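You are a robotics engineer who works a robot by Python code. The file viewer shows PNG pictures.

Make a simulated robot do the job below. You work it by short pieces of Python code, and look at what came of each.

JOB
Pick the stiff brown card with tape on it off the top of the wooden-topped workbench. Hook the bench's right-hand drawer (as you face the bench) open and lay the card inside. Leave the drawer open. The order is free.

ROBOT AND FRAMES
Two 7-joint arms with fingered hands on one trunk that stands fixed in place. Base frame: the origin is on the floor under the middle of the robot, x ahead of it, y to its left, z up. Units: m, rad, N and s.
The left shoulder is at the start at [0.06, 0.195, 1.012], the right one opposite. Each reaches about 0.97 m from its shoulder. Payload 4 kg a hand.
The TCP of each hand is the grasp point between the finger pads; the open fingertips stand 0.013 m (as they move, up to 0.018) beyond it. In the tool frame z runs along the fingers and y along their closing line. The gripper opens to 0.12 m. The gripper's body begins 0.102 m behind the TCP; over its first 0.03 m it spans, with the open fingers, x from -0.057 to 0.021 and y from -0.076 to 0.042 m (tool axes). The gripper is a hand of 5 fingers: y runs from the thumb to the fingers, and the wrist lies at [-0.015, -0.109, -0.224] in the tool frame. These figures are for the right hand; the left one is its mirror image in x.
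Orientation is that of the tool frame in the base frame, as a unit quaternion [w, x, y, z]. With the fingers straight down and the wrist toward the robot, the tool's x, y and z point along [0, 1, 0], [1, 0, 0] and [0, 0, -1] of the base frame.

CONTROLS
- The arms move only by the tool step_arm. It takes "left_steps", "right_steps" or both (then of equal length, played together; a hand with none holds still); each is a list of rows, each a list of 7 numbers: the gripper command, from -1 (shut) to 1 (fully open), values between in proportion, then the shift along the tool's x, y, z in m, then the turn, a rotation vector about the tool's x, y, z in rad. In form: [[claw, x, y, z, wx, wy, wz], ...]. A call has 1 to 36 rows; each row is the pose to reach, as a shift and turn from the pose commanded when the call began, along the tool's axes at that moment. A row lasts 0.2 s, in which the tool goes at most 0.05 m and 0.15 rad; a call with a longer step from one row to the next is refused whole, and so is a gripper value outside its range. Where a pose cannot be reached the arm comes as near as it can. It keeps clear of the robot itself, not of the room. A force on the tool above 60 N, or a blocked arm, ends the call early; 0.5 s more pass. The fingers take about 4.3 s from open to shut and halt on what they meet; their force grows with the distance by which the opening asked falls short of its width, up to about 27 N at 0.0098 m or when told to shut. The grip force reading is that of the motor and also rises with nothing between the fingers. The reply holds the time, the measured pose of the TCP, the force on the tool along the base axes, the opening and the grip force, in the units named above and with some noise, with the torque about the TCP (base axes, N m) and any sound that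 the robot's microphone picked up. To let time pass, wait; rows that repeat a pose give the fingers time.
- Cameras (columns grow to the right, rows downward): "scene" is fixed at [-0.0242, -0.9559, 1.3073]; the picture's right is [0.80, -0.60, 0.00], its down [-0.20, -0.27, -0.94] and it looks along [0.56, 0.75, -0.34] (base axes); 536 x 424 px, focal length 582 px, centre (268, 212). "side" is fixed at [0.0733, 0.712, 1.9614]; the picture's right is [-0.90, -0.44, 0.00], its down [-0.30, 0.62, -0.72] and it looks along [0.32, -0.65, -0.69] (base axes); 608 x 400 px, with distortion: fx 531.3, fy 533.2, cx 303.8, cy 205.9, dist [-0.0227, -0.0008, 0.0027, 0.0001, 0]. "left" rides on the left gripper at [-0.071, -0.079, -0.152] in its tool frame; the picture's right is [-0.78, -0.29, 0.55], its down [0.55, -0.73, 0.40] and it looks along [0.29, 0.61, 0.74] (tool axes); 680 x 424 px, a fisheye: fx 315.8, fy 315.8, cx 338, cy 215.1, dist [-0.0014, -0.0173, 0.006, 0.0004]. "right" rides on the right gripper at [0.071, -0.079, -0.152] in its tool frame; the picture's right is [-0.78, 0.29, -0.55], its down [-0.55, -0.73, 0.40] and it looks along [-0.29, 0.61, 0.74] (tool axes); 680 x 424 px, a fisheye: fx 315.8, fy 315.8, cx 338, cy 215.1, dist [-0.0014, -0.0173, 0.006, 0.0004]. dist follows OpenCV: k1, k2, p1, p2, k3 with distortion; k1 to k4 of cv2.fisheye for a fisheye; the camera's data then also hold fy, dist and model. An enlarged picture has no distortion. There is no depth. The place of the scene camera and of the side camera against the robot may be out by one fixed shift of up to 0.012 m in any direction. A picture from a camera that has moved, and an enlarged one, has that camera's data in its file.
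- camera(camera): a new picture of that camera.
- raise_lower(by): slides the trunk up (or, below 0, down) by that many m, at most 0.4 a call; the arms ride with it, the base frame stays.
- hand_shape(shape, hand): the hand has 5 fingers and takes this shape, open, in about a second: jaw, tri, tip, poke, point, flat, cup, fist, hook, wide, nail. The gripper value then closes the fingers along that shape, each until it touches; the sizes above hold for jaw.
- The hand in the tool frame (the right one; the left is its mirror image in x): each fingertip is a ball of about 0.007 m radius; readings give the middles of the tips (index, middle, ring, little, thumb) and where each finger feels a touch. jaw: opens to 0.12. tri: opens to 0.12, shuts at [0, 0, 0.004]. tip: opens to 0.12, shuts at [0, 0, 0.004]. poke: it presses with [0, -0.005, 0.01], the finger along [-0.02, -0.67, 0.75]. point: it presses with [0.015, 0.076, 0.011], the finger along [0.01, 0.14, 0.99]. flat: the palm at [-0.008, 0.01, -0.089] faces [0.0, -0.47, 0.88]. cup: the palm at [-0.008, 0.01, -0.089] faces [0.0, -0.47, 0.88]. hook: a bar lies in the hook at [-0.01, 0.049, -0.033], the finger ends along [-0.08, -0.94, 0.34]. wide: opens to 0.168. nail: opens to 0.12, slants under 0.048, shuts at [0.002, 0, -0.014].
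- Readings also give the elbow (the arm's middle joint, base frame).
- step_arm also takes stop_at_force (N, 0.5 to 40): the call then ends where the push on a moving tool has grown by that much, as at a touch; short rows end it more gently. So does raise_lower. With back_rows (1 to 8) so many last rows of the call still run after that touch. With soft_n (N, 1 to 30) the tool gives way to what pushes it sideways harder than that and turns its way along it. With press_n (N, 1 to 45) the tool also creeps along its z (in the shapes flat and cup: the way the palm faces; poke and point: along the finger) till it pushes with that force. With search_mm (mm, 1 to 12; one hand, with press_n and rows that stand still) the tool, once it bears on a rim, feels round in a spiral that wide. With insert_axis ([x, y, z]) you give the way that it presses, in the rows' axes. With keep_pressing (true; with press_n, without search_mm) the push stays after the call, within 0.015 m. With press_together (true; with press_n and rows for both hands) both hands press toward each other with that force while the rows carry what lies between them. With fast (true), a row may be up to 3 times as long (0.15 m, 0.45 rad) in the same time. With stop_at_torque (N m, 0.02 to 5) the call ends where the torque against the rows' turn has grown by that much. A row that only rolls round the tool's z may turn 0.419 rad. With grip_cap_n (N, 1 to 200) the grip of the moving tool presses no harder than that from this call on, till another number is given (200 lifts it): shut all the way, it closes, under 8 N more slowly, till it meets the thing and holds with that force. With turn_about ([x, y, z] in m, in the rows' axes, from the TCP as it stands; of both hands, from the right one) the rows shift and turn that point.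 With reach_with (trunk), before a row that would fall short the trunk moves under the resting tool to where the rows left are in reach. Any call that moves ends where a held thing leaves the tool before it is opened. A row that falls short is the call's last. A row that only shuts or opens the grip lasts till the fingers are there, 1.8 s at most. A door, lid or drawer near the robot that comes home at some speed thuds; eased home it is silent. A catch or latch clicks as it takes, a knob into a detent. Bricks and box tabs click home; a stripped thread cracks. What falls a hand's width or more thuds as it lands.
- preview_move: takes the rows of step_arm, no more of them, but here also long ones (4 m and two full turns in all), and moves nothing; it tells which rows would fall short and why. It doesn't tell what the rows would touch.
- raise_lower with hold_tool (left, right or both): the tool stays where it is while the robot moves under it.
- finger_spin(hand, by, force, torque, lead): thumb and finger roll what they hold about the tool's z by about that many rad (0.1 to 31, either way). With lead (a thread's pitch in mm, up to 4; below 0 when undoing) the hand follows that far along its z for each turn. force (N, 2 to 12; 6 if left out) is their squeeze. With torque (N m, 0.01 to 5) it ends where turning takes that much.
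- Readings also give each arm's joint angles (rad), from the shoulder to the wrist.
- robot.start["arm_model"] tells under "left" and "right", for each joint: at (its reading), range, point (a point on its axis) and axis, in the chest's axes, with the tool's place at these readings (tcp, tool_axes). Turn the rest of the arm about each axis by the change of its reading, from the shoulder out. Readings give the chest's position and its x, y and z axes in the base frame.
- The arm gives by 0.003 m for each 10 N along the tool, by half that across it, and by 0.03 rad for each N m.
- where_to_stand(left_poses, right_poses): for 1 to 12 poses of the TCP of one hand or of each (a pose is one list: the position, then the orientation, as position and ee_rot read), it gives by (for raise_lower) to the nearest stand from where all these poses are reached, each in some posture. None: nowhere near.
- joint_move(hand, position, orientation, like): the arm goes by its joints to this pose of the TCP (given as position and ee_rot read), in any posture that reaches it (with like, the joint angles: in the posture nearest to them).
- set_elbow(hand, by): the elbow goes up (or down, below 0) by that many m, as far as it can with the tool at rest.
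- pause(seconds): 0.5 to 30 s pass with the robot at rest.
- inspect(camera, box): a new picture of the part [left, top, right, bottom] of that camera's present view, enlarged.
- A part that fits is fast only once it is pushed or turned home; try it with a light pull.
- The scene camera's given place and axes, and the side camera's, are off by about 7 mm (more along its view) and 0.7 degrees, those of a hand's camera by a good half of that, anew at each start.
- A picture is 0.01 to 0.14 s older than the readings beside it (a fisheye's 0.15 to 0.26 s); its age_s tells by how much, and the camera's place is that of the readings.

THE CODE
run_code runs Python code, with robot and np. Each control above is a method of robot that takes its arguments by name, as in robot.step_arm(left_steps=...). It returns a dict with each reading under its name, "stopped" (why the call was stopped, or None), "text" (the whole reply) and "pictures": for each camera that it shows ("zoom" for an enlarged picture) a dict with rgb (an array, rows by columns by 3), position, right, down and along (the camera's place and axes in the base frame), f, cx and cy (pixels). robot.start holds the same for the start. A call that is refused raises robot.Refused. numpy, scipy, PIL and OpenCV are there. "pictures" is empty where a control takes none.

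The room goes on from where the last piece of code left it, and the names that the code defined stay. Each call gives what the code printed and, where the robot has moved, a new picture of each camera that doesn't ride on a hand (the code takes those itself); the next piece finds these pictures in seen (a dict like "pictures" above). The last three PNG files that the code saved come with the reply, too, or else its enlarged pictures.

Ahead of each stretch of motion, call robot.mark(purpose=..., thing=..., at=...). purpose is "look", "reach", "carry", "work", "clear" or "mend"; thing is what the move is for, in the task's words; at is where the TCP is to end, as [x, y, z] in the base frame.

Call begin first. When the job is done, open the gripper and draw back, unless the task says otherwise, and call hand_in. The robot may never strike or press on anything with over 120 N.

Request:
begin()

```text
The code runs in /workdir/runs/start0.
time_s: 0.0
left_position: [0.6706, 0.0897, 1.0935]
left_ee_rot: [0.002, 0.707, 0.707, 0.0]
left_wrist_force: [-0.1, 0.1, -0.1]
left_ft_torque: [0.0, 0.0, 0.01]
left_finger_gap: 0.1198
left_finger_force: 0.0
left_shape: jaw
left_fingertips: [[-0.0056, 0.0671, 0.0049], [0.0115, 0.0667, 0.0048], [0.0278, 0.0681, 0.0002], [0.0423, 0.0693, -0.0179], [0.0005, -0.067, 0.0021]]
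left_joint angles: [-0.435, 0.401, 0.019, 1.541, -0.759, 0.84, 0.749]
left_elbow: [0.2166, 0.231, 1.3271]
right_position: [0.5572, -0.3328, 1.1531]
right_ee_rot: [0.0, 0.708, 0.707, 0.0]
right_wrist_force: [0.1, 0.4, 0.5]
right_ft_torque: [-0.01, 0.03, 0.01]
right_finger_gap: 0.1197
right_finger_force: 0.0
right_shape: jaw
right_fingertips: [[0.0064, 0.0675, 0.0053], [-0.0104, 0.0669, 0.0047], [-0.0277, 0.0681, -0.0002], [-0.0435, 0.0686, -0.0178], [-0.0002, -0.0669, 0.0026]]
right_joint angles: [-0.08, -0.037, 0.026, 1.672, -0.442, 0.906, 0.157]
right_elbow: [0.0829, -0.3144, 1.3447]
trunk travel left (down, up): [-0.434, 0.156]
chest position: [0.0013, -0.0002, 1.011]
chest axes: [[1.0, -0.0004, -0.0017], [0.0004, 1.0, 0.0005], [0.0017, -0.0005, 1.0]]
at 0 s; pictures: scene, side
```

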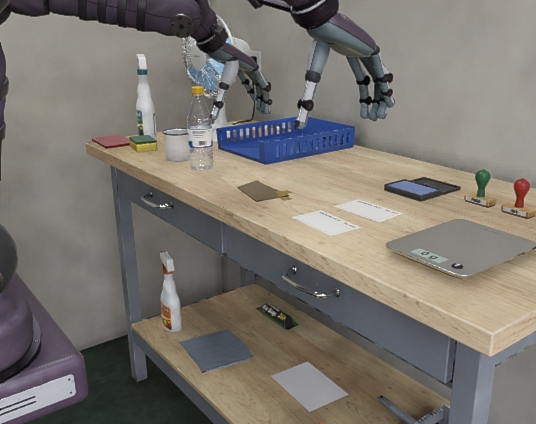

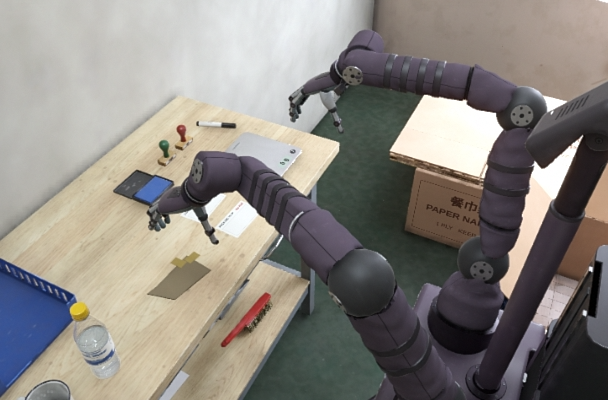

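```python
import json
from PIL import Image
print(robot.start.keys())
print(robot.start['text'] if 'text' in robot.start else '')
for k,v in robot.start['pictures'].items():
    print(k,{a:b for a,b in v.items() if a!='rgb'})
print(robot.start['arm_model'])
z1=robot.inspect(camera='scene',box=[220,165,310,220])
z2=robot.inspect(camera='side',box=[130,235,230,315])
z3=robot.inspect(camera='scene',box=[260,245,360,325])
print(z1['text'])
print({a:b for a,b in z1['pictures']['zoom'].items() if a!='rgb'}, z1['pictures']['zoom']['rgb'].shape)
```

```text
dict_keys(['stopped', 'text', 'time_s', 'left_position', 'left_ee_rot', 'left_wrist_force', 'left_ft_torque', 'left_finger_gap', 'left_finger_force', 'left_shape', 'left_fingertips', 'left_joint angles', 'left_elbow', 'right_position', 'right_ee_rot', 'right_wrist_force', 'right_ft_torque', 'right_finger_gap', 'right_finger_force', 'right_shape', 'right_fingertips', 'right_joint angles', 'right_elbow', 'trunk travel left (down, up)', 'chest position', 'chest axes', 'pictures', 'arm_model'])
time_s: 0.0
left_position: [0.6706, 0.0897, 1.0935]
left_ee_rot: [0.002, 0.707, 0.707, 0.0]
left_wrist_force: [-0.1, 0.1, -0.1]
left_ft_torque: [0.0, 0.0, 0.01]
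left_finger_gap: 0.1198
left_finger_force: 0.0
left_shape: jaw
left_fingertips: [[-0.0056, 0.0671, 0.0049], [0.0115, 0.0667, 0.0048], [0.0278, 0.0681, 0.0002], [0.0423, 0.0693, -0.0179], [0.0005, -0.067, 0.0021]]
left_joint angles: [-0.435, 0.401, 0.019, 1.541, -0.759, 0.84, 0.749]
left_elbow: [0.2166, 0.231, 1.3271]
right_position: [0.5572, -0.3328, 1.1531]
right_ee_rot: [0.0, 0.708, 0.707, 0.0]
right_wrist_force: [0.1, 0.4, 0.5]
right_ft_torque: [-0.01, 0.03, 0.01]
right_finger_gap: 0.1197
right_finger_force: 0.0
right_shape: jaw
right_fingertips: [[0.0064, 0.0675, 0.0053], [-0.0104, 0.0669, 0.0047], [-0.0277, 0.0681, -0.0002], [-0.0435, 0.0686, -0.0178], [-0.0002, -0.0669, 0.0026]]
right_joint angles: [-0.08, -0.037, 0.026, 1.672, -0.442, 0.906, 0.157]
right_elbow: [0.0829, -0.3144, 1.3447]
trunk travel left (down, up): [-0.434, 0.156]
chest position: [0.0013, -0.0002, 1.011]
chest axes: [[1.0, -0.0004, -0.0017], [0.0004, 1.0, 0.0005], [0.0017, -0.0005, 1.0]]
scene {'position': array([-0.0242, -0.9559,  1.3073]), 'right': array([ 0.8008, -0.5989,  0.    ]), 'down': array([-0.2043, -0.2731, -0.9401]), 'along': array([ 0.563 ,  0.7528, -0.341 ]), 'f': 582.5, 'cx': 268.0, 'cy': 212.0, 'age_s': 0.073}
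right {'position': array([ 0.4786, -0.2624,  1.3056]), 'right': array([ 0.2892, -0.7848,  0.5481]), 'down': array([-0.7364, -0.5482, -0.3966]), 'along': array([ 0.6117, -0.2889, -0.7365]), 'f': 315.8, 'cx': 338.0, 'cy': 215.1, 'fy': 315.8, 'dist': array([-0.0014, -0.0173,  0.006 ,  0.0004]), 'model': 'fisheye', 'age_s': 0.228}
left {'position': array([0.5907, 0.0209, 1.2466]), 'right': array([-0.2931, -0.7847, -0.5462]), 'down': array([-0.7326,  0.5514, -0.3992]), 'along': array([ 0.6144,  0.2832, -0.7364]), 'f': 315.8, 'cx': 338.0, 'cy': 215.1, 'fy': 315.8, 'dist': array([-0.0014, -0.0173,  0.006 ,  0.0004]), 'model': 'fisheye', 'age_s': 0.261}
side {'position': array([0.0733, 0.712 , 1.9614]), 'right': array([-0.8973, -0.4414,  0.    ]), 'down': array([-0.3048,  0.6195, -0.7234]), 'along': array([ 0.3193, -0.6491, -0.6904]), 'f': 531.3, 'cx': 303.8, 'cy': 205.9, 'fy': 533.2, 'dist': array([-0.0227, -0.0008,  0.0027,  0.0001,  0.    ]), 'model': 'radial', 'age_s': 0.077}
{'left': {'at': [-0.43406, 0.40212, 0.01885, 1.54095, -0.75939, 0.8395, 0.74875], 'range': [[-2.25147, 2.25147], [-1.46608, 2.05949], [-2.56563, 2.56563], [0.03491, 2.56563], [-2.86234, 2.86234], [-2.00713, 2.00713], [-3.00197, 3.00197]], 'point': [[0.0585, 0.1381, -0.1558], [0.0583, 0.1952, 0.0003], [0.0956, 0.2123, 0.0977], [0.214, 0.2327, 0.3163], [0.3211, 0.1818, 0.3287], [0.5578, 0.107, 0.3072], [0.6002, 0.1067, 0.2515]], 'axis': [[-0.0016, 0.3434, 0.9392], [0.421, 0.8521, -0.3109], [-0.3535, -0.1615, -0.9214], [0.4367, 0.8426, -0.3152], [-0.8374, 0.5087, 0.1998], [0.543, 0.7328, 0.4102], [-0.6056, 0.0033, 0.7958]], 'slides': [False, False, False, False, False, False, False], 'tcp': [0.6674, 0.0911, 0.0841], 'tool_axes': [[0.0017, 1.0, -0.0029], [1.0, -0.0017, 0.0047], [0.0047, -0.0029, -1.0]]}, 'right':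 {'at': [-0.08116, -0.03648, 0.02583, 1.67133, -0.44192, 0.906, 0.15673], 'range': [[-2.25147, 2.25147], [-1.46608, 2.05949], [-2.56563, 2.56563], [0.03491, 2.56563], [-2.86234, 2.86234], [-2.00713, 2.00713], [-3.00197, 3.00197]], 'point': [[0.0585, -0.1372, -0.1557], [0.0583, -0.1941, 0.0005], [0.0543, -0.2305, 0.0996], [0.0823, -0.3123, 0.3336], [0.197, -0.3111, 0.3666], [0.4437, -0.3459, 0.3674], [0.486, -0.346, 0.3117]], 'axis': [[0.0016, 0.3424, -0.9396], [-0.0816, 0.9365, 0.3411], [-0.0379, -0.3449, 0.9379], [-0.1073, 0.9345, 0.3394], [0.9923, 0.1219, -0.0221], [-0.1235, 0.9878, -0.0953], [0.6041, -0.0014, -0.7969]], 'slides': [False, False, False, False, False, False, False], 'tcp': [0.5529, -0.3312, 0.1441], 'tool_axes': [[0.0009, 1.0, -0.0011], [1.0, -0.0009, 0.0028], [0.0028, -0.0011, -1.0]]}}
5.96 times; it has an f, cx and cy of its own
{'position': array([-0.0242, -0.9559,  1.3073]), 'right': array([ 0.8008, -0.5989,  0.    ]), 'down': array([-0.2043, -0.2731, -0.9401]), 'along': array([ 0.563 ,  0.7528, -0.341 ]), 'f': 3468.9, 'cx': 285.9, 'cy': 328.1, 'age_s': 0.073} (424, 536, 3)
at 0 s; pictures: 002_zoom.png, 003_zoom.png, 004_zoom.png
```

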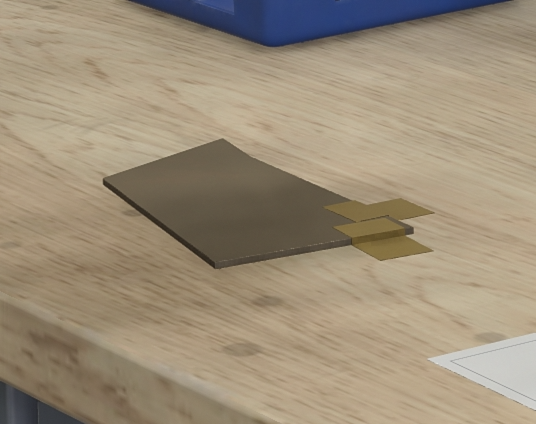

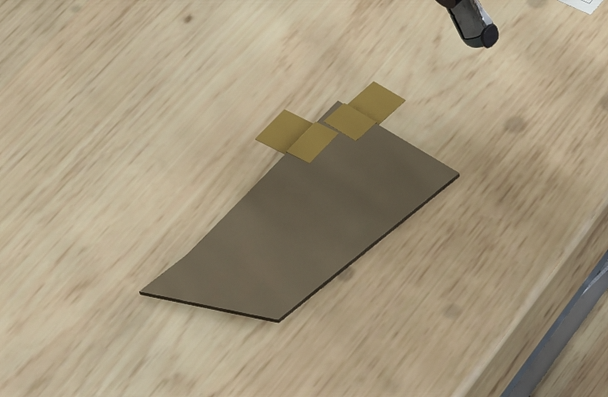

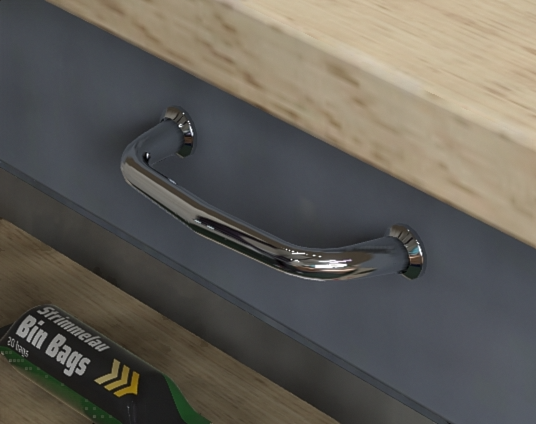

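```python
import cv2
P0=robot.start['pictures']
for k in ['left','right']:
    Image.fromarray(P0[k]['rgb']).resize((1360,848),Image.LANCZOS).save(f'{k}0.png')
Image.fromarray(P0['scene']['rgb']).resize((1340,1060),Image.LANCZOS).save('scene0.png')
```

```text
at 0 s; pictures: left0.png, right0.png, scene0.png
```

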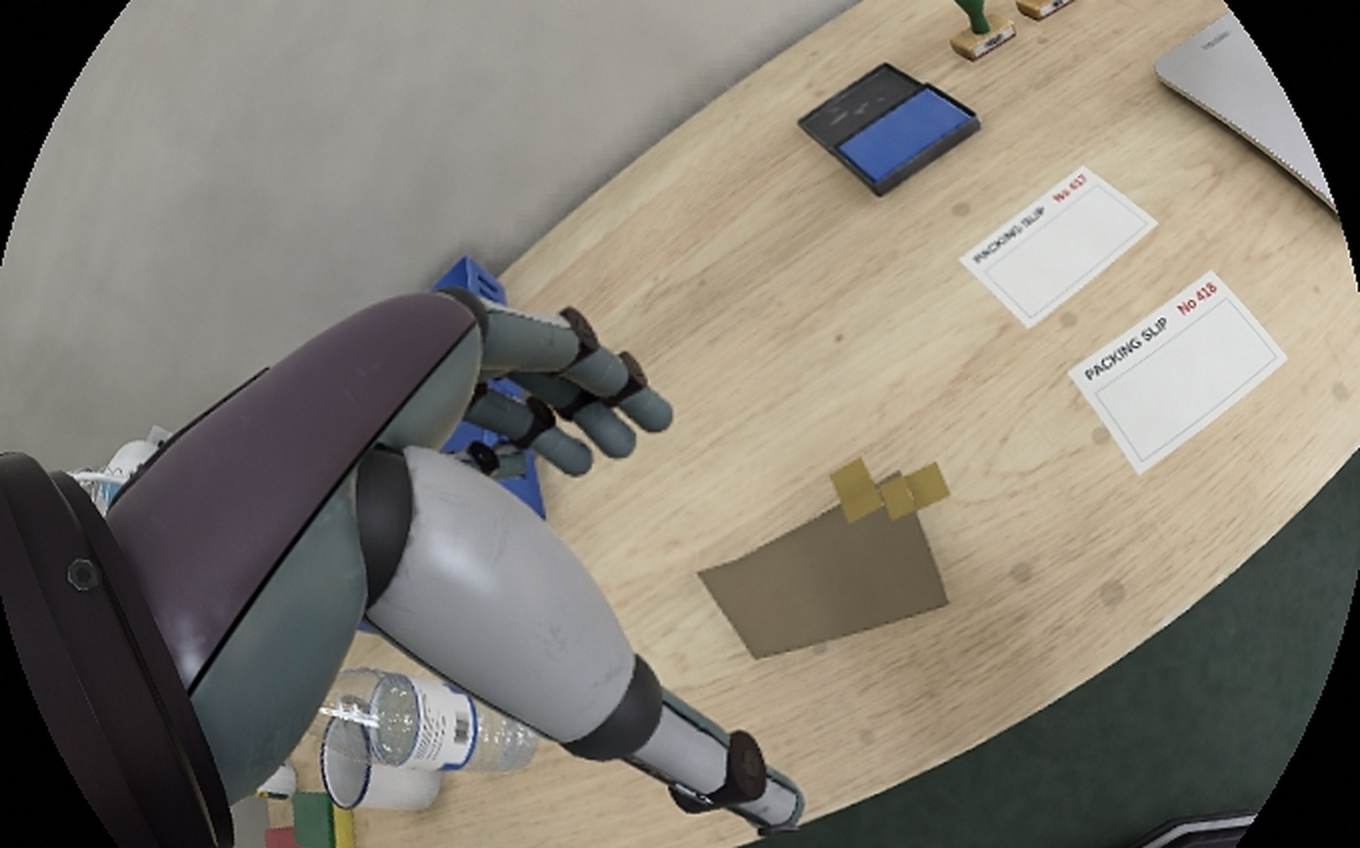

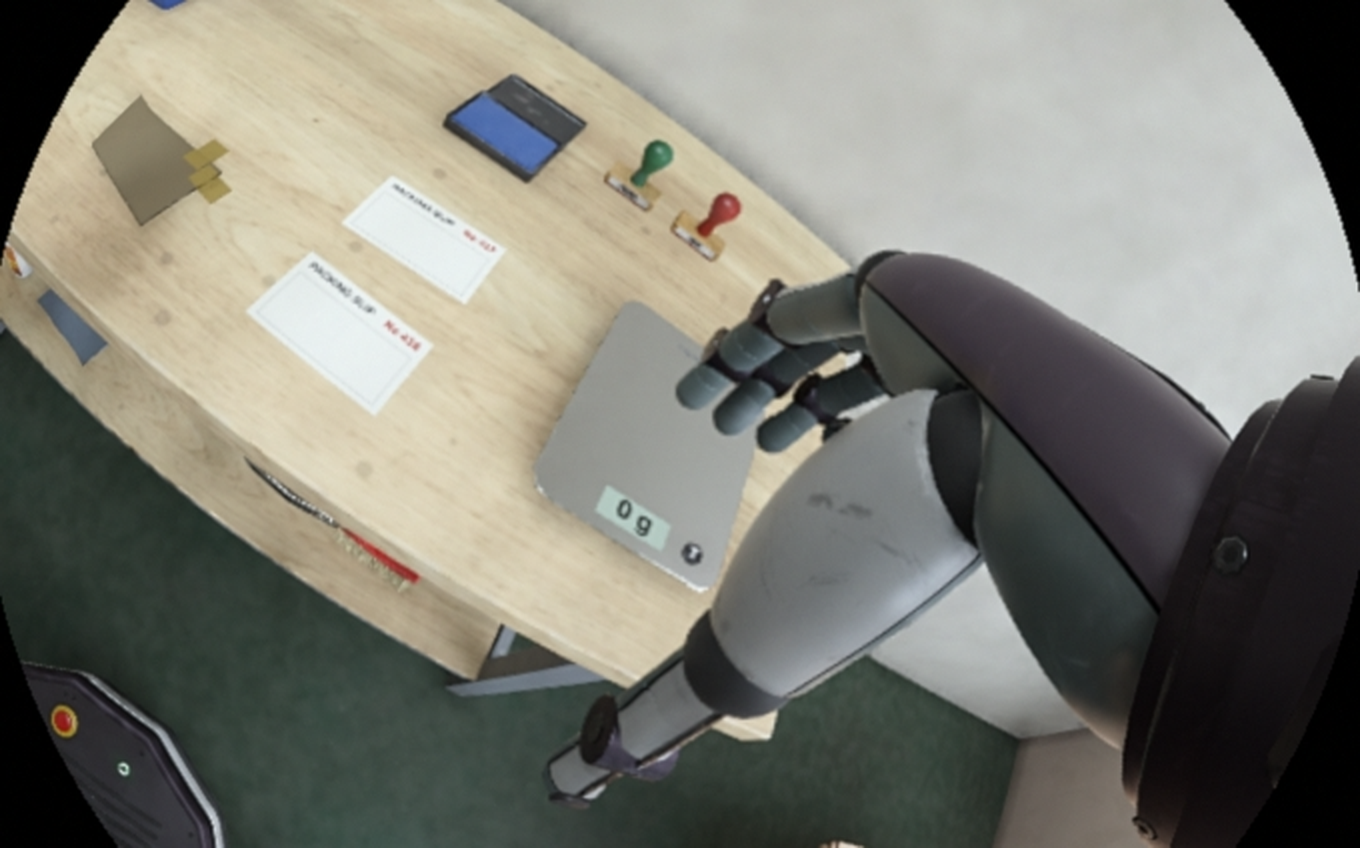

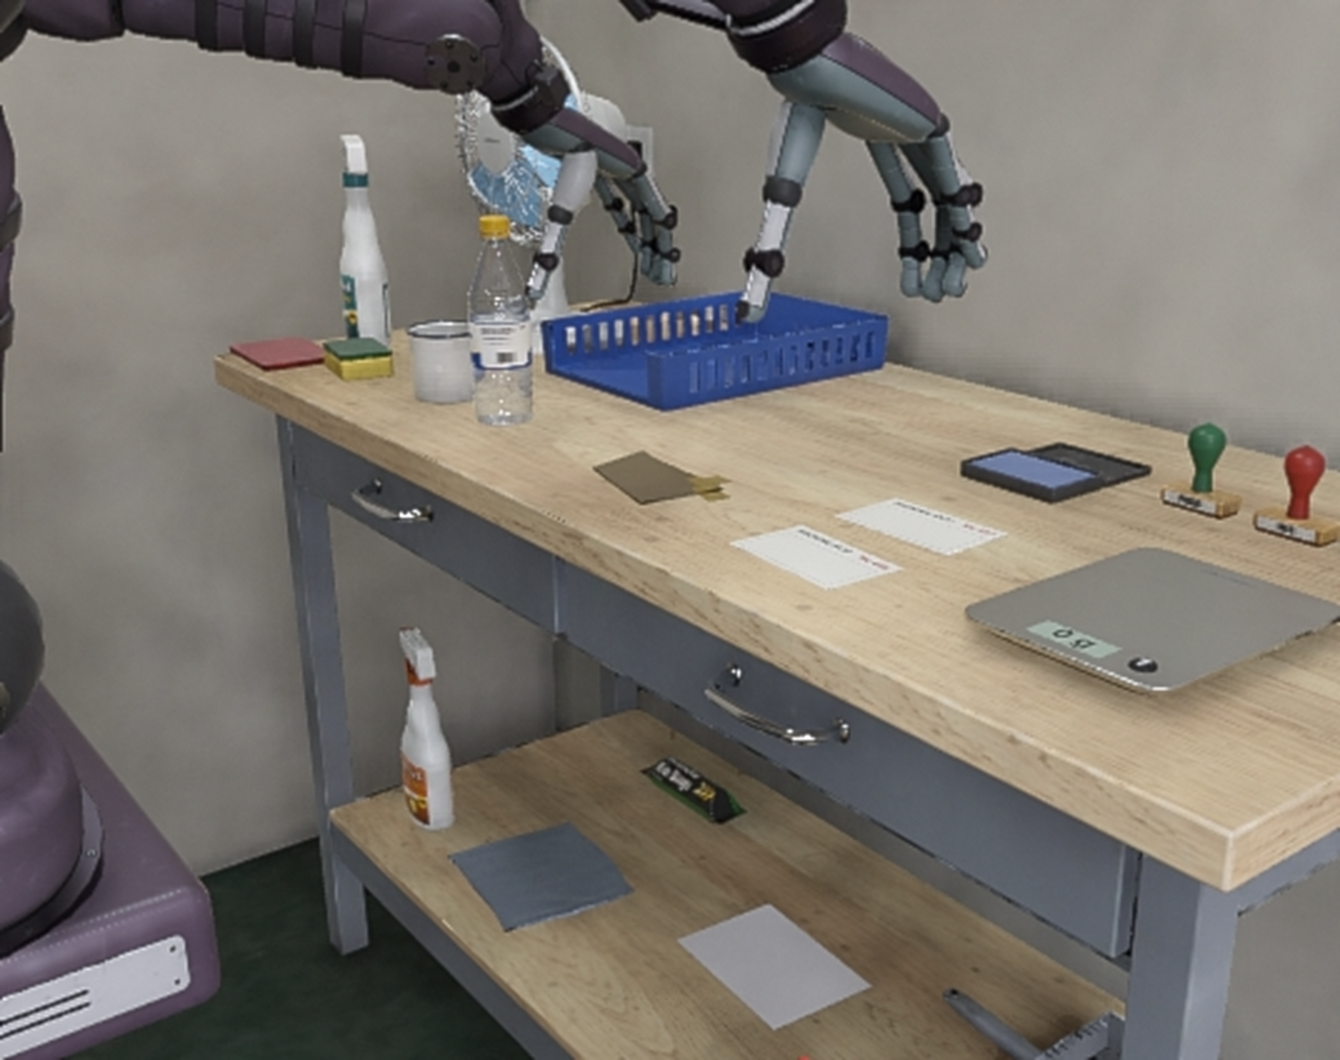

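```python
zl=robot.inspect(camera='left',box=[335,215,490,340])
zr=robot.inspect(camera='right',box=[35,35,130,120])
zr2=robot.inspect(camera='right',box=[100,205,200,285])
for z in (zl,zr,zr2):
    print(z['text'],{a:b for a,b in z['pictures']['zoom'].items() if a!='rgb'}, z['pictures']['zoom']['rgb'].shape)
```

```text
3.80 times; it has an f, cx and cy of its own {'position': array([0.5907, 0.0209, 1.2466]), 'right': array([-0.2931, -0.7847, -0.5462]), 'down': array([-0.7326,  0.5514, -0.3992]), 'along': array([ 0.6144,  0.2832, -0.7364]), 'f': 1199.4, 'cx': 11.6, 'cy': 65.5, 'age_s': 0.261} (680, 680, 3)
1.21 times; it has an f, cx and cy of its own {'position': array([ 0.4786, -0.2624,  1.3056]), 'right': array([ 0.2892, -0.7848,  0.5481]), 'down': array([-0.7364, -0.5482, -0.3966]), 'along': array([ 0.6117, -0.2889, -0.7365]), 'f': 383.3, 'cx': 821.8, 'cy': 821.8, 'age_s': 0.228} (680, 680, 3)
4.30 times; it has an f, cx and cy of its own {'position': array([ 0.4786, -0.2624,  1.3056]), 'right': array([ 0.2892, -0.7848,  0.5481]), 'down': array([-0.7364, -0.5482, -0.3966]), 'along': array([ 0.6117, -0.2889, -0.7365]), 'f': 1357.7, 'cx': 1314.9, 'cy': 174.0, 'age_s': 0.228} (680, 680, 3)
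at 0 s; pictures: 005_zoom.png, 006_zoom.png, 007_zoom.png
```

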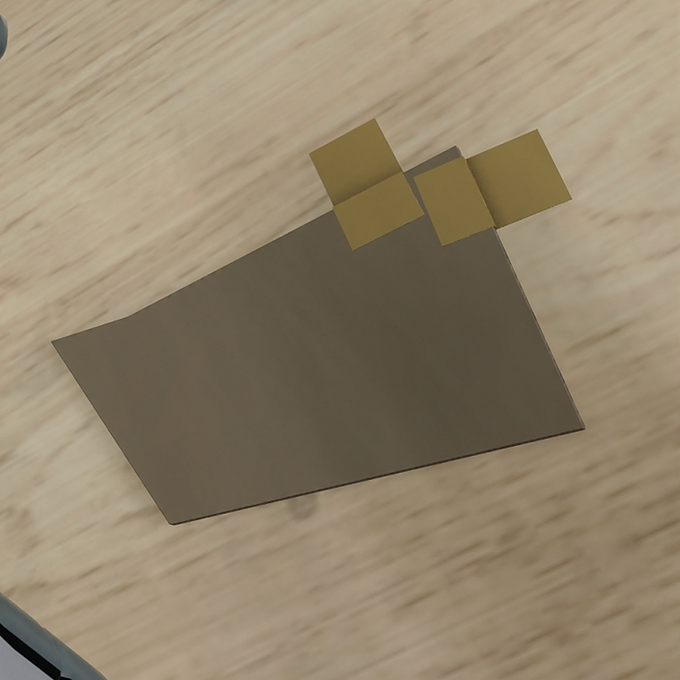

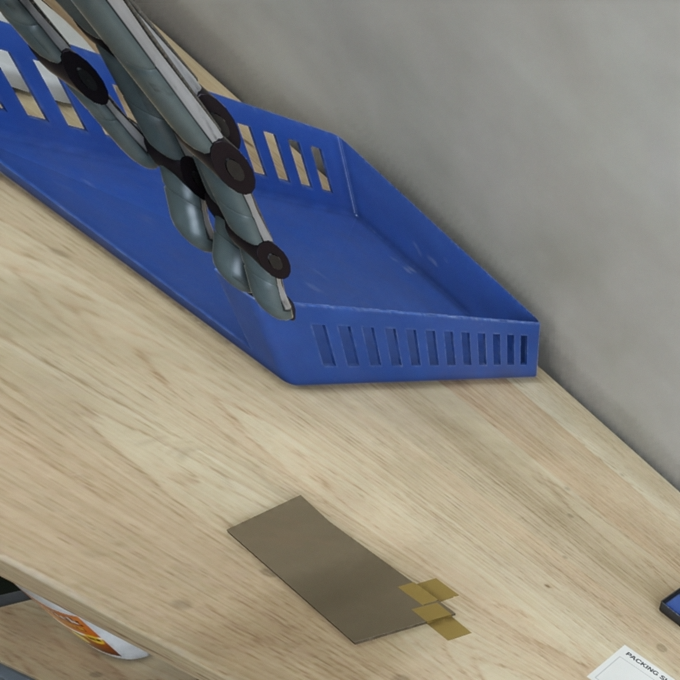

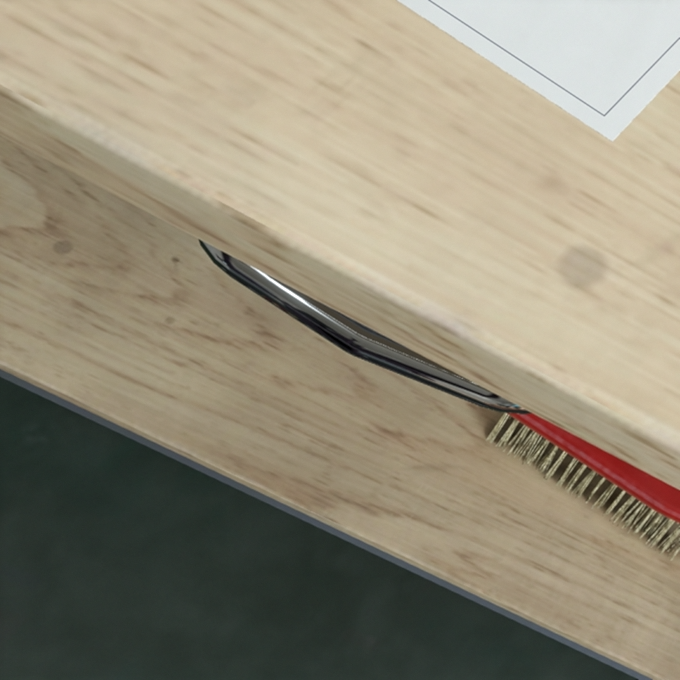

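```python
zs_p=robot.inspect(camera='scene',box=[285,170,415,265])
zl_p=robot.inspect(camera='left',box=[475,75,650,245])
zr_p=robot.inspect(camera='right',box=[118,80,260,212])
for z in (zs_p,zl_p,zr_p):
    print(z['text'],{a:b for a,b in z['pictures']['zoom'].items() if a in('f','cx','cy')}, z['pictures']['zoom']['rgb'].shape)
```

```text
4.12 times; it has an f, cx and cy of its own {'f': 2401.5, 'cx': -70.1, 'cy': 189.3} (424, 536, 3)
1.62 times; it has an f, cx and cy of its own {'f': 512.3, 'cx': -238.4, 'cy': 507.6} (680, 680, 3)
3.23 times; it has an f, cx and cy of its own {'f': 1019.4, 'cx': 936.8, 'cy': 632.5} (680, 680, 3)
at 0 s; pictures: 008_zoom.png, 009_zoom.png, 010_zoom.png
```

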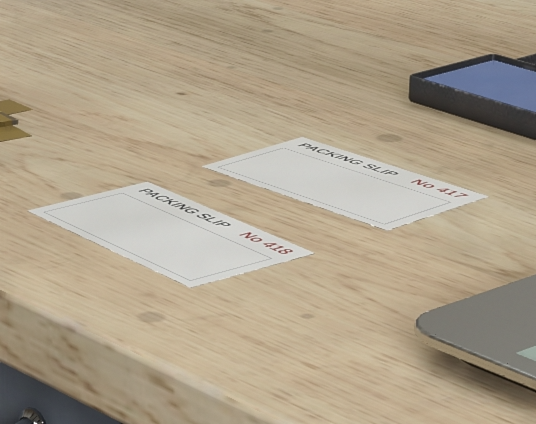

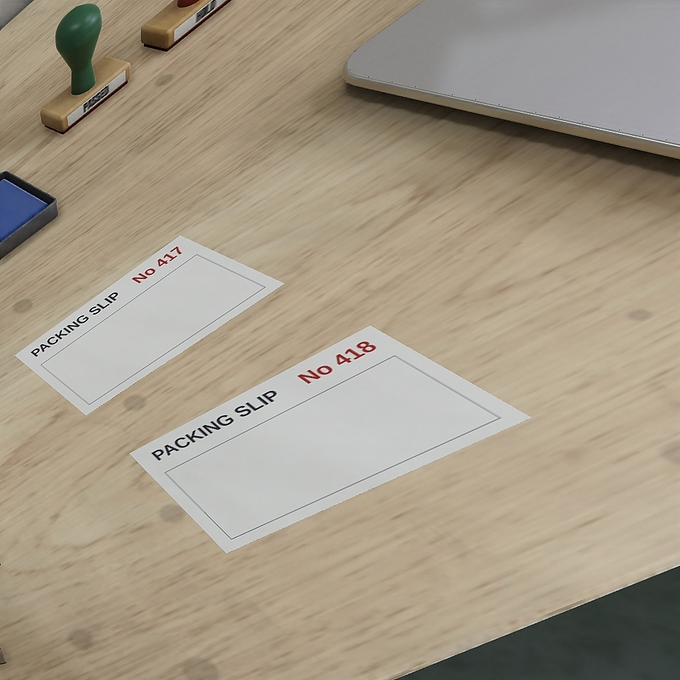

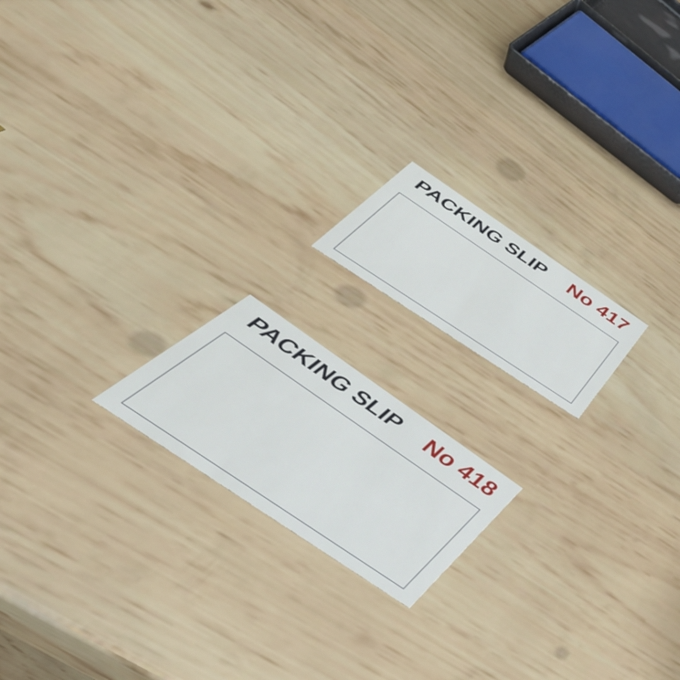

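```python
zd_p=robot.inspect(camera='side',box=[170,170,290,250])
zd_c=robot.inspect(camera='side',box=[240,115,360,195])
zs_c=robot.inspect(camera='scene',box=[420,295,536,400])
for z in (zd_p,zd_c,zs_c):
    print(z['text'],{a:b for a,b in z['pictures']['zoom'].items() if a in('f','cx','cy')}, z['pictures']['zoom']['rgb'].shape)
```

```text
4.96 times; it has an f, cx and cy of its own {'f': 2637.9, 'cx': 671.0, 'cy': 178.5} (397, 608, 3)
4.96 times; it has an f, cx and cy of its own {'f': 2637.9, 'cx': 322.7, 'cy': 450.6} (397, 608, 3)
4.04 times; it has an f, cx and cy of its own {'f': 2352.1, 'cx': -546.2, 'cy': -335.2} (424, 536, 3)
at 0 s; pictures: 011_zoom.png, 012_zoom.png, 013_zoom.png
```

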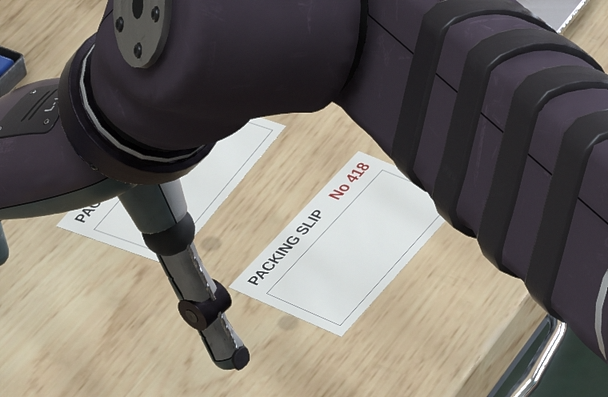

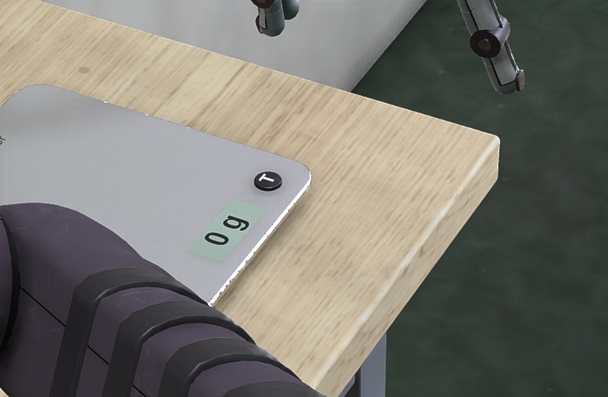

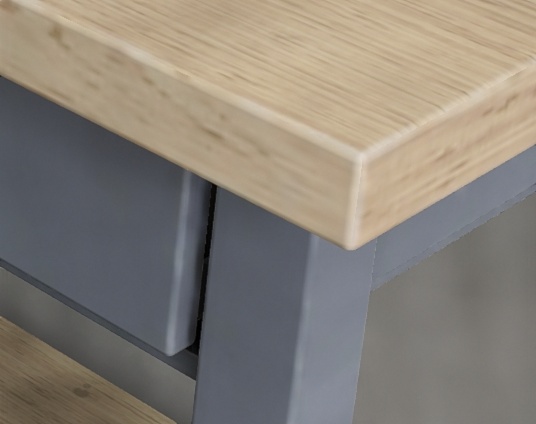

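```python
from scipy.optimize import least_squares
from scipy.spatial.transform import Rotation as Rot
def Z(z): return z['pictures']['zoom']
def camR(c): 
    R=np.stack([c['right'],c['down'],c['along']],1)
    u,s,vt=np.linalg.svd(R); return u@vt
def rayc(c,u,v):
    x=(u-c['cx'])/c['f']; y=(v-c['cy'])/c.get('fy',c['f'])
    m=c.get('model')
    if m=='fisheye':
        td=np.hypot(x,y); k=c['dist']; t=td
        for _ in range(30):
            t=td/(1+k[0]*t**2+k[1]*t**4+k[2]*t**6+k[3]*t**8)
        d=np.array([np.sin(t)*x/td,np.sin(t)*y/td,np.cos(t)])
    elif m=='radial':
        K=np.array([[c['f'],0,c['cx']],[0,c['fy'],c['cy']],[0,0,1]])
        p=cv2.undistortPoints(np.array([[[u,v]]],float),K,np.array(c['dist']))[0,0]
        d=np.array([p[0],p[1],1])
    else: d=np.array([x,y,1.])
    return d/np.linalg.norm(d)
obs=[]
def add(cam,c,pts):
    for n,(u,v) in pts.items(): obs.append((cam,n,c,u,v))
add('scene',Z(z1),dict(cFL=(103,179),cBL=(222,138),cFR=(215,263),cBR=(413,227),t1a=(380,261),t1b=(433,251),t2a=(434,212),t2b=(402,198)))
add('side',Z(z2),dict(cFL=(279,319),cBL=(139,292),cFR=(459,173),cBR=(338,100),t1a=(406,100),t1b=(374,81),t2a=(285,109),t2b=(255,139)))
add('left',Z(zl),dict(cFL=(171,523),cBL=(51,342),cFR=(583,428),cBR=(456,146),t1a=(572,199),t1b=(538,129),t2a=(375,118),t2b=(309,153)))
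add('right',Z(zr),dict(cFL=(227,529),cBL=(301,495),cFR=(355,642),cBR=(455,613),t1a=(449,640),t1b=(471,632),t2a=(457,594),t2b=(436,578)))
add('scene',Z(zs_p),dict(aTL=(141,181),aTR=(314,253),aBL=(28,210),aBR=(191,288),bTL=(303,137),bTR=(488,196),bBL=(202,166),bBR=(388,230)))
add('left',Z(zl_p),dict(aTL=(130,453),aTR=(371,325),aBL=(226,553),aBR=(532,418),bTL=(15,355),bTR=(180,235),bBL=(85,415),bBR=(284,284)))
add('right',Z(zr_p),dict(aTL=(250,294),aTR=(522,489),aBL=(93,400),aBR=(410,608),bTL=(411,162),bTR=(648,326),bBL=(312,246),bBR=(579,418)))
add('side',Z(zd_p),dict(aTL=(230,286),aTR=(359,151),aBL=(341,336),bTL=(56,225),bBR=(285,125)))
add('side',Z(zd_c),dict(corner=(498,138),T=(267,180)))
add('scene',Z(zs_c),dict(corner=(361,154)))
add('scene',P0['scene'],dict(T=(1142/2.5,663/2.5)))
add('right',P0['right'],dict(T=(692/2,553/2)))
def tri(rays):
    A=np.zeros((3,3));b=np.zeros(3)
    for o,d in rays:
        M=np.eye(3)-np.outer(d,d);A+=M;b+=M@o
    return np.linalg.solve(A,b)
names=sorted({o[1] for o in obs}); cams=['scene','side','left','right']
X0={n:tri([(c['position'],camR(c)@rayc(c,u,v)) for cam,m,c,u,v in obs if m==n]) for n in names}
for n in names: print(n,X0[n].round(4))
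flat=[n for n in names if n[0] in 'abt']
def unpack(x):
    C={c:(x[6*i:6*i+3],x[6*i+3:6*i+6]) for i,c in enumerate(cams)}
    X={n:x[24+3*i:27+3*i] for i,n in enumerate(names)}
    return C,X,x[-1]
def res(x):
    C,X,zt=unpack(x); r=[]
    for cam,n,c,u,v in obs:
        dt,dr=C[cam]; R=camR(c); o=c['position']+R@dt
        d=R@Rot.from_rotvec(dr).as_matrix()@rayc(c,u,v)
        w=X[n]-o; w/=np.linalg.norm(w)
        sig=max(0.0004,0.7/c['f']*(0.5 if c['f']<600 and 'model' not in c and cam!='scene' else 1))
        r+=list(np.cross(d,w)/sig)
    for cam in cams:
        dt,dr=C[cam]
        st,sr=((0.008,0.007) if cam in('scene','side') else (0.0025,0.0045))
        r+=list(dt/st)+list(dr/sr)
    for n in flat: r.append((X[n][2]-zt)/0.0003)
    return np.array(r)
x0=np.concatenate([np.zeros(24)]+[X0[n] for n in names]+[[0.9]])
s=least_squares(res,x0); C,X,zt=unpack(s.x)
print('cost',s.cost,'zt',zt)
cov=np.linalg.inv(s.jac.T@s.jac); print('sd zt',cov[-1,-1]**.5)
for c in cams: print(c,C[c][0].round(4),np.degrees(C[c][1]).round(2))
for n in names: print(n,X[n].round(4))
```

```text
T [ 0.7024 -0.4699  0.921 ]
aBL [ 0.6747 -0.0895  0.897 ]
aBR [ 0.6699 -0.2147  0.8946]
aTL [ 0.7494 -0.0933  0.898 ]
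aTR [ 0.7429 -0.2211  0.898 ]
bBL [ 0.7953 -0.0888  0.8912]
bBR [ 0.7938 -0.2205  0.8978]
bTL [ 0.866  -0.0906  0.8968]
bTR [ 0.8745 -0.2152  0.8941]
cBL [0.7751 0.1713 0.8984]
cBR [0.7603 0.025  0.8988]
cFL [0.7034 0.154  0.899 ]
cFR [0.6757 0.0378 0.8987]
corner [ 0.5939 -0.6071  0.9037]
t1a [0.7302 0.007  0.8961]
t1b [0.7528 0.0037 0.8964]
t2a [0.7833 0.0412 0.8967]
t2b [0.7857 0.0644 0.8959]
cost 40.651186924932794 zt 0.9024416108214826
sd zt 0.002684419342356471
scene [-0.0038  0.0019 -0.0061] [ 0.62 -0.45  0.54]
side [-0.0043  0.0034  0.0073] [-0.02 -0.18 -0.37]
left [-0.0002 -0.004   0.0025] [-0.07 -0.13 -0.09]
right [-0.0021  0.002  -0.0038] [-0.03  0.08 -0.06]
T [ 0.7016 -0.4614  0.9228]
aBL [ 0.6729 -0.0829  0.9024]
aBR [ 0.6661 -0.2096  0.9023]
aTL [ 0.7476 -0.0867  0.9029]
aTR [ 0.7415 -0.2134  0.9025]
bBL [ 0.7872 -0.086   0.9023]
bBR [ 0.7918 -0.2127  0.9024]
bTL [ 0.8623 -0.0836  0.9024]
bTR [ 0.8671 -0.21    0.9025]
cBL [0.7714 0.176  0.9044]
cBR [0.7571 0.0308 0.9048]
cFL [0.7004 0.1588 0.9047]
cFR [0.6731 0.0433 0.9045]
corner [ 0.5997 -0.5946  0.9017]
t1a [0.7272 0.0129 0.9023]
t1b [0.7498 0.0094 0.9024]
t2a [0.78   0.0466 0.9026]
t2b [0.782  0.0697 0.9023]
at 0 s; pictures: none, as the robot has not moved
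```

```python
zs_d=robot.inspect(camera='scene',box=[190,200,290,280])
zd_h=robot.inspect(camera='side',box=[190,225,310,325])
zs_h2=robot.inspect(camera='scene',box=[80,130,190,225])
```

```text
at 0 s; pictures: 014_zoom.png, 015_zoom.png, 016_zoom.png
```

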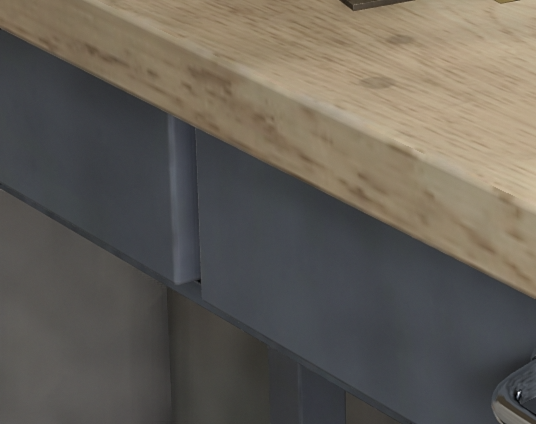

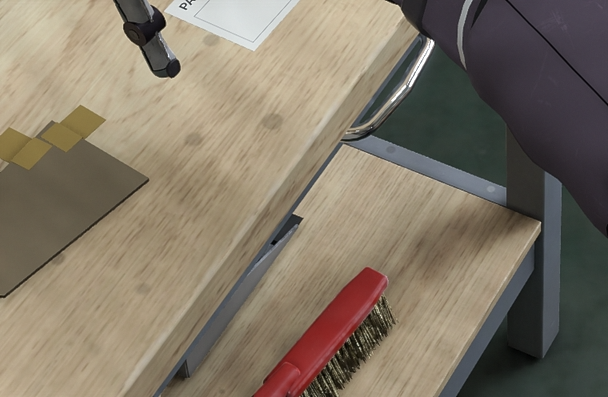

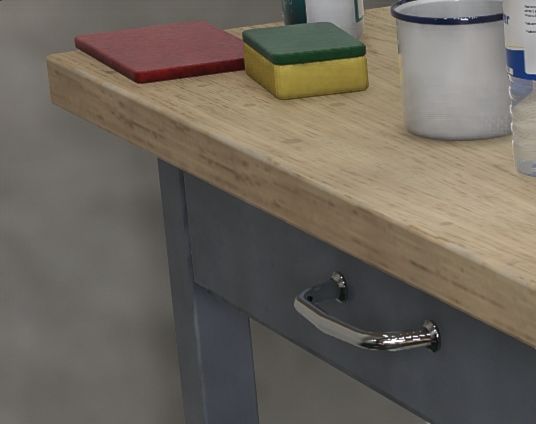

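```python
def ray(cam,c,u,v):
    dt,dr=C[cam]; R=camR(c)
    return c['position']+R@dt, R@Rot.from_rotvec(dr).as_matrix()@rayc(c,u,v)
def onp(r,ax,val):
    o,d=r; return o+d*(val-o[ax])/d[ax]
def proj(cam,c,p):
    dt,dr=C[cam]; R=camR(c); o=c['position']+R@dt; R=R@Rot.from_rotvec(dr).as_matrix()
    q=R.T@(np.array(p)-o); m=c.get('model')
    if m=='fisheye':
        r=np.hypot(q[0],q[1]); t=np.arctan2(r,q[2]); k=c['dist']; td=t*(1+k[0]*t**2+k[1]*t**4+k[2]*t**6+k[3]*t**8)
        x,y=td*q[0]/r,td*q[1]/r
    else: x,y=q[0]/q[2],q[1]/q[2]
    return np.array([c['cx']+c['f']*x,c['cy']+c.get('fy',c['f'])*y])
np.set_printoptions(precision=4,suppress=True)
print('edge top')
print(onp(ray('scene',Z(zs_h2),47,56),2,zt), onp(ray('scene',Z(zs_d),300,100),2,zt), onp(ray('scene',Z(zs_c),361,154),2,zt))
print(onp(ray('side',Z(zd_h),320,132),2,zt),onp(ray('side',Z(zd_h),130,390),2,zt))
print(onp(ray('right',Z(zr2),10,92),2,zt),onp(ray('right',Z(zr2),450,325),2,zt))
print(onp(ray('left',Z(zl_p),400,678),2,zt),onp(ray('left',Z(zl_p),678,568),2,zt), onp(ray('left',P0['left'],900/2,790/2),2,zt))
print('corner bottom',onp(ray('scene',Z(zs_c),352,250),0,0.599))
hm=tri([ray('scene',Z(z3),195,218),ray('right',Z(zr2),360,338),ray('side',Z(zd_h),405,87)]); print('handle mid',hm)
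for cam,c in (('scene',Z(z3)),('right',Z(zr2)),('side',Z(zd_h))): print(proj(cam,c,hm))
for nm,uv in dict(baseL=(181,131),baseR=(409,251),bendL=(135,163),bendR=(320,265),mid=(195,218)).items():
    print(nm,onp(ray('scene',Z(z3),*uv),2,hm[2]))
```

```text
edge top
[0.5954 0.8874 0.9024] [ 0.5934 -0.0335  0.9024] [ 0.5987 -0.5953  0.9024]
[ 0.5963 -0.0408  0.9024] [0.5949 0.1802 0.9024]
[ 0.5975 -0.0991  0.9024] [ 0.5978 -0.2078  0.9024]
[ 0.597  -0.0935  0.9024] [ 0.5968 -0.1861  0.9024] [0.5937 0.1106 0.9024]
corner bottom [ 0.599  -0.5964  0.8668]
handle mid [ 0.6111 -0.1766  0.8025]
[199.1671 215.6982]
[357.537 339.37 ]
[405.6694  88.2435]
baseL [ 0.6514 -0.1162  0.8025]
baseR [ 0.6521 -0.2437  0.8025]
bendL [ 0.6199 -0.1276  0.8025]
bendR [ 0.6202 -0.2324  0.8025]
mid [ 0.6087 -0.1771  0.8025]
at 0 s; pictures: none, as the robot has not moved
```

```python
xf=0.652
print('drawer BR',onp(ray('scene',Z(zs_c),168,355),0,xf))
print('drawer BL',onp(ray('scene',Z(zs_d),202,298),0,xf), 'left drawer BR',onp(ray('scene',Z(zs_d),175,284),0,xf))
kink=onp(ray('left',Z(zl),130,317),2,zt+0.0023); print('kink',kink)
poly=np.array([X['cBL'],kink,X['cBR'],X['cFR'],X['cFL']])[:,:2]
M=cv2.moments((poly*1000).astype(np.float32)); cen=np.array([M['m10'],M['m01']])/M['m00']/1000; print('centroid',cen,'area',M['m00'])
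print('bottle',onp(ray('scene',P0['scene'],503/2.5,416/2.5),2,zt),'tray corner',onp(ray('scene',Z(z1),272,45),2,zt))
print('base corner', [onp(ray('scene',P0['scene'],205/2.5,885/2.5),2,h) for h in (0.25,0.3,0.35,0.4)])
a=robot.inspect(camera='scene',box=[262,180,302,210])
b=robot.inspect(camera='scene',box=[285,30,405,135])
c_=robot.inspect(camera='left',box=[405,220,485,275])
```

```text
drawer BR [ 0.652  -0.4956  0.7454]
drawer BL [0.652  0.1368 0.745 ] left drawer BR [0.652  0.1597 0.7441]
kink [0.7641 0.1461 0.9047]
centroid [0.7254 0.0992] area 9733.348312496906
bottle [0.7347 0.3872 0.9024] tray corner [0.8833 0.2932 0.9024]
base corner [array([0.448 , 0.7257, 0.25  ]), array([0.4253, 0.6461, 0.3   ]), array([0.4027, 0.5664, 0.35  ]), array([0.38  , 0.4868, 0.4   ])]
at 0 s; pictures: 017_zoom.png, 018_zoom.png, 019_zoom.png
```

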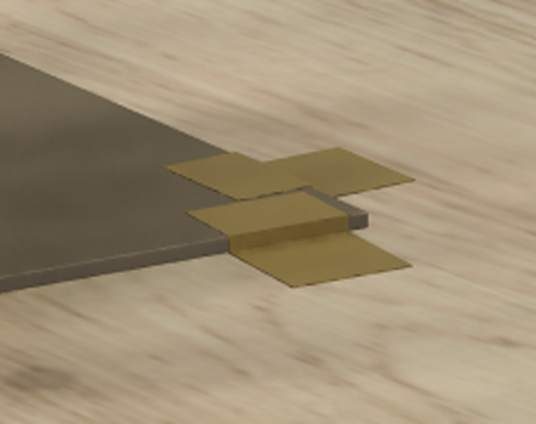

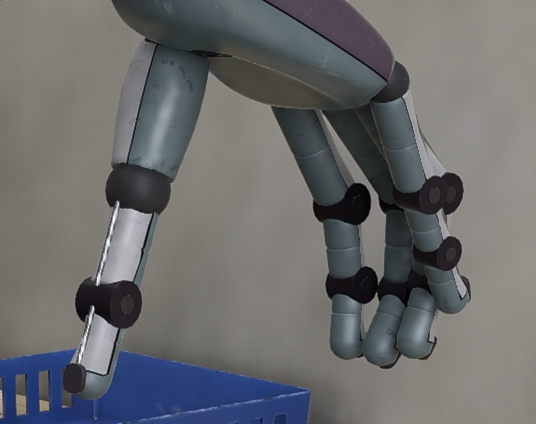

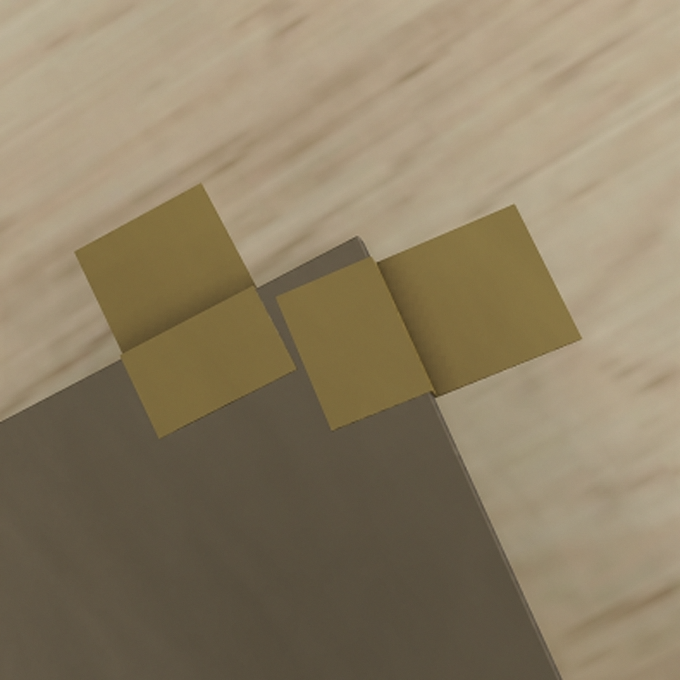

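```python
from scipy.spatial.transform import Slerp
def ori(yaw,pitch,roll=0):
    p,t=np.radians(yaw),np.radians(pitch)
    z=np.array([np.cos(t)*np.cos(p),np.cos(t)*np.sin(p),-np.sin(t)])
    y=np.array([np.sin(t)*np.cos(p),np.sin(t)*np.sin(p),np.cos(t)])
    return Rot.from_matrix(np.stack([np.cross(y,z),y,z],1))*Rot.from_rotvec([0,0,np.radians(roll)])
def q2R(q): return Rot.from_quat([q[1],q[2],q[3],q[0]])
def R2q(R): q=R.as_quat(); return [float(q[3]),float(q[0]),float(q[1]),float(q[2])]
def pose(p,R): return [float(a) for a in p]+R2q(R)
cmd={h:(np.array(robot.start[h+'_position']),q2R(robot.start[h+'_ee_rot'])) for h in('left','right')}
def g_of(gap): return float(np.clip(gap/0.06-1,-1,1))
def rows_for(h,path,base=None):
    p0,R0=base or cmd[h]
    return [[float(g)]+[float(a) for a in R0.inv().apply(np.array(p)-p0)]+[float(a) for a in (R0.inv()*R).as_rotvec()] for p,R,g in path]
L=[([0.725,0.099,0.92],ori(0,90),0),([0.613,0.099,0.92],ori(-18,90),0),([0.525,0.085,0.905],ori(-18,22),0),([0.573,0.07,0.904],ori(-18,22),0),([0.55,0.07,1.0],ori(-30,40),0),([0.49,-0.10,0.81],ori(-60,55),0)]
print(robot.preview_move(left_steps=rows_for('left',L))['text'])
def hookpose(bar,pitch,yaw=0,b=np.array([-0.01,0.049,-0.033])):
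    R=ori(yaw,pitch); return np.array(bar)-R.apply(b),R
Rr=[hookpose([0.55,-0.179,0.83],35)+(1,),hookpose([0.61,-0.179,0.80],35)+(1,),hookpose([0.45,-0.179,0.80],35)+(1,),hookpose([0.38,-0.179,0.80],35)+(1,),hookpose([0.33,-0.179,0.80],35)+(1,)]
print(robot.preview_move(right_steps=rows_for('right',Rr))['text'])
print(robot.where_to_stand(left_poses=[pose(p,R) for p,R,g in L])['text'])
print(robot.where_to_stand(right_poses=[pose(p,R) for p,R,g in Rr])['text'])
```

```text
every row is in reach
left fingertips at the last pose, as now bent (base frame): [[0.513, -0.152, 0.845], [0.527, -0.143, 0.845], [0.541, -0.133, 0.85], [0.549, -0.117, 0.865], [0.462, -0.052, 0.771]]
right hand would fall short: row 1, 3, 4, 5 (row 1: joint 4 at its end (1 is at the shoulder); short by 0.101 m and 0.227 rad; the last pose is in reach with the trunk moved by 0.1 m; with reach_with the robot looks for a place from which the rows are in reach)
right fingertips at the last pose, as now bent (base frame): [[0.37, -0.162, 0.794], [0.37, -0.179, 0.794], [0.367, -0.196, 0.798], [0.352, -0.211, 0.809], [0.291, -0.168, 0.686]]
by: 0.0
by: 0.1
at 0 s; pictures: scene, side
```

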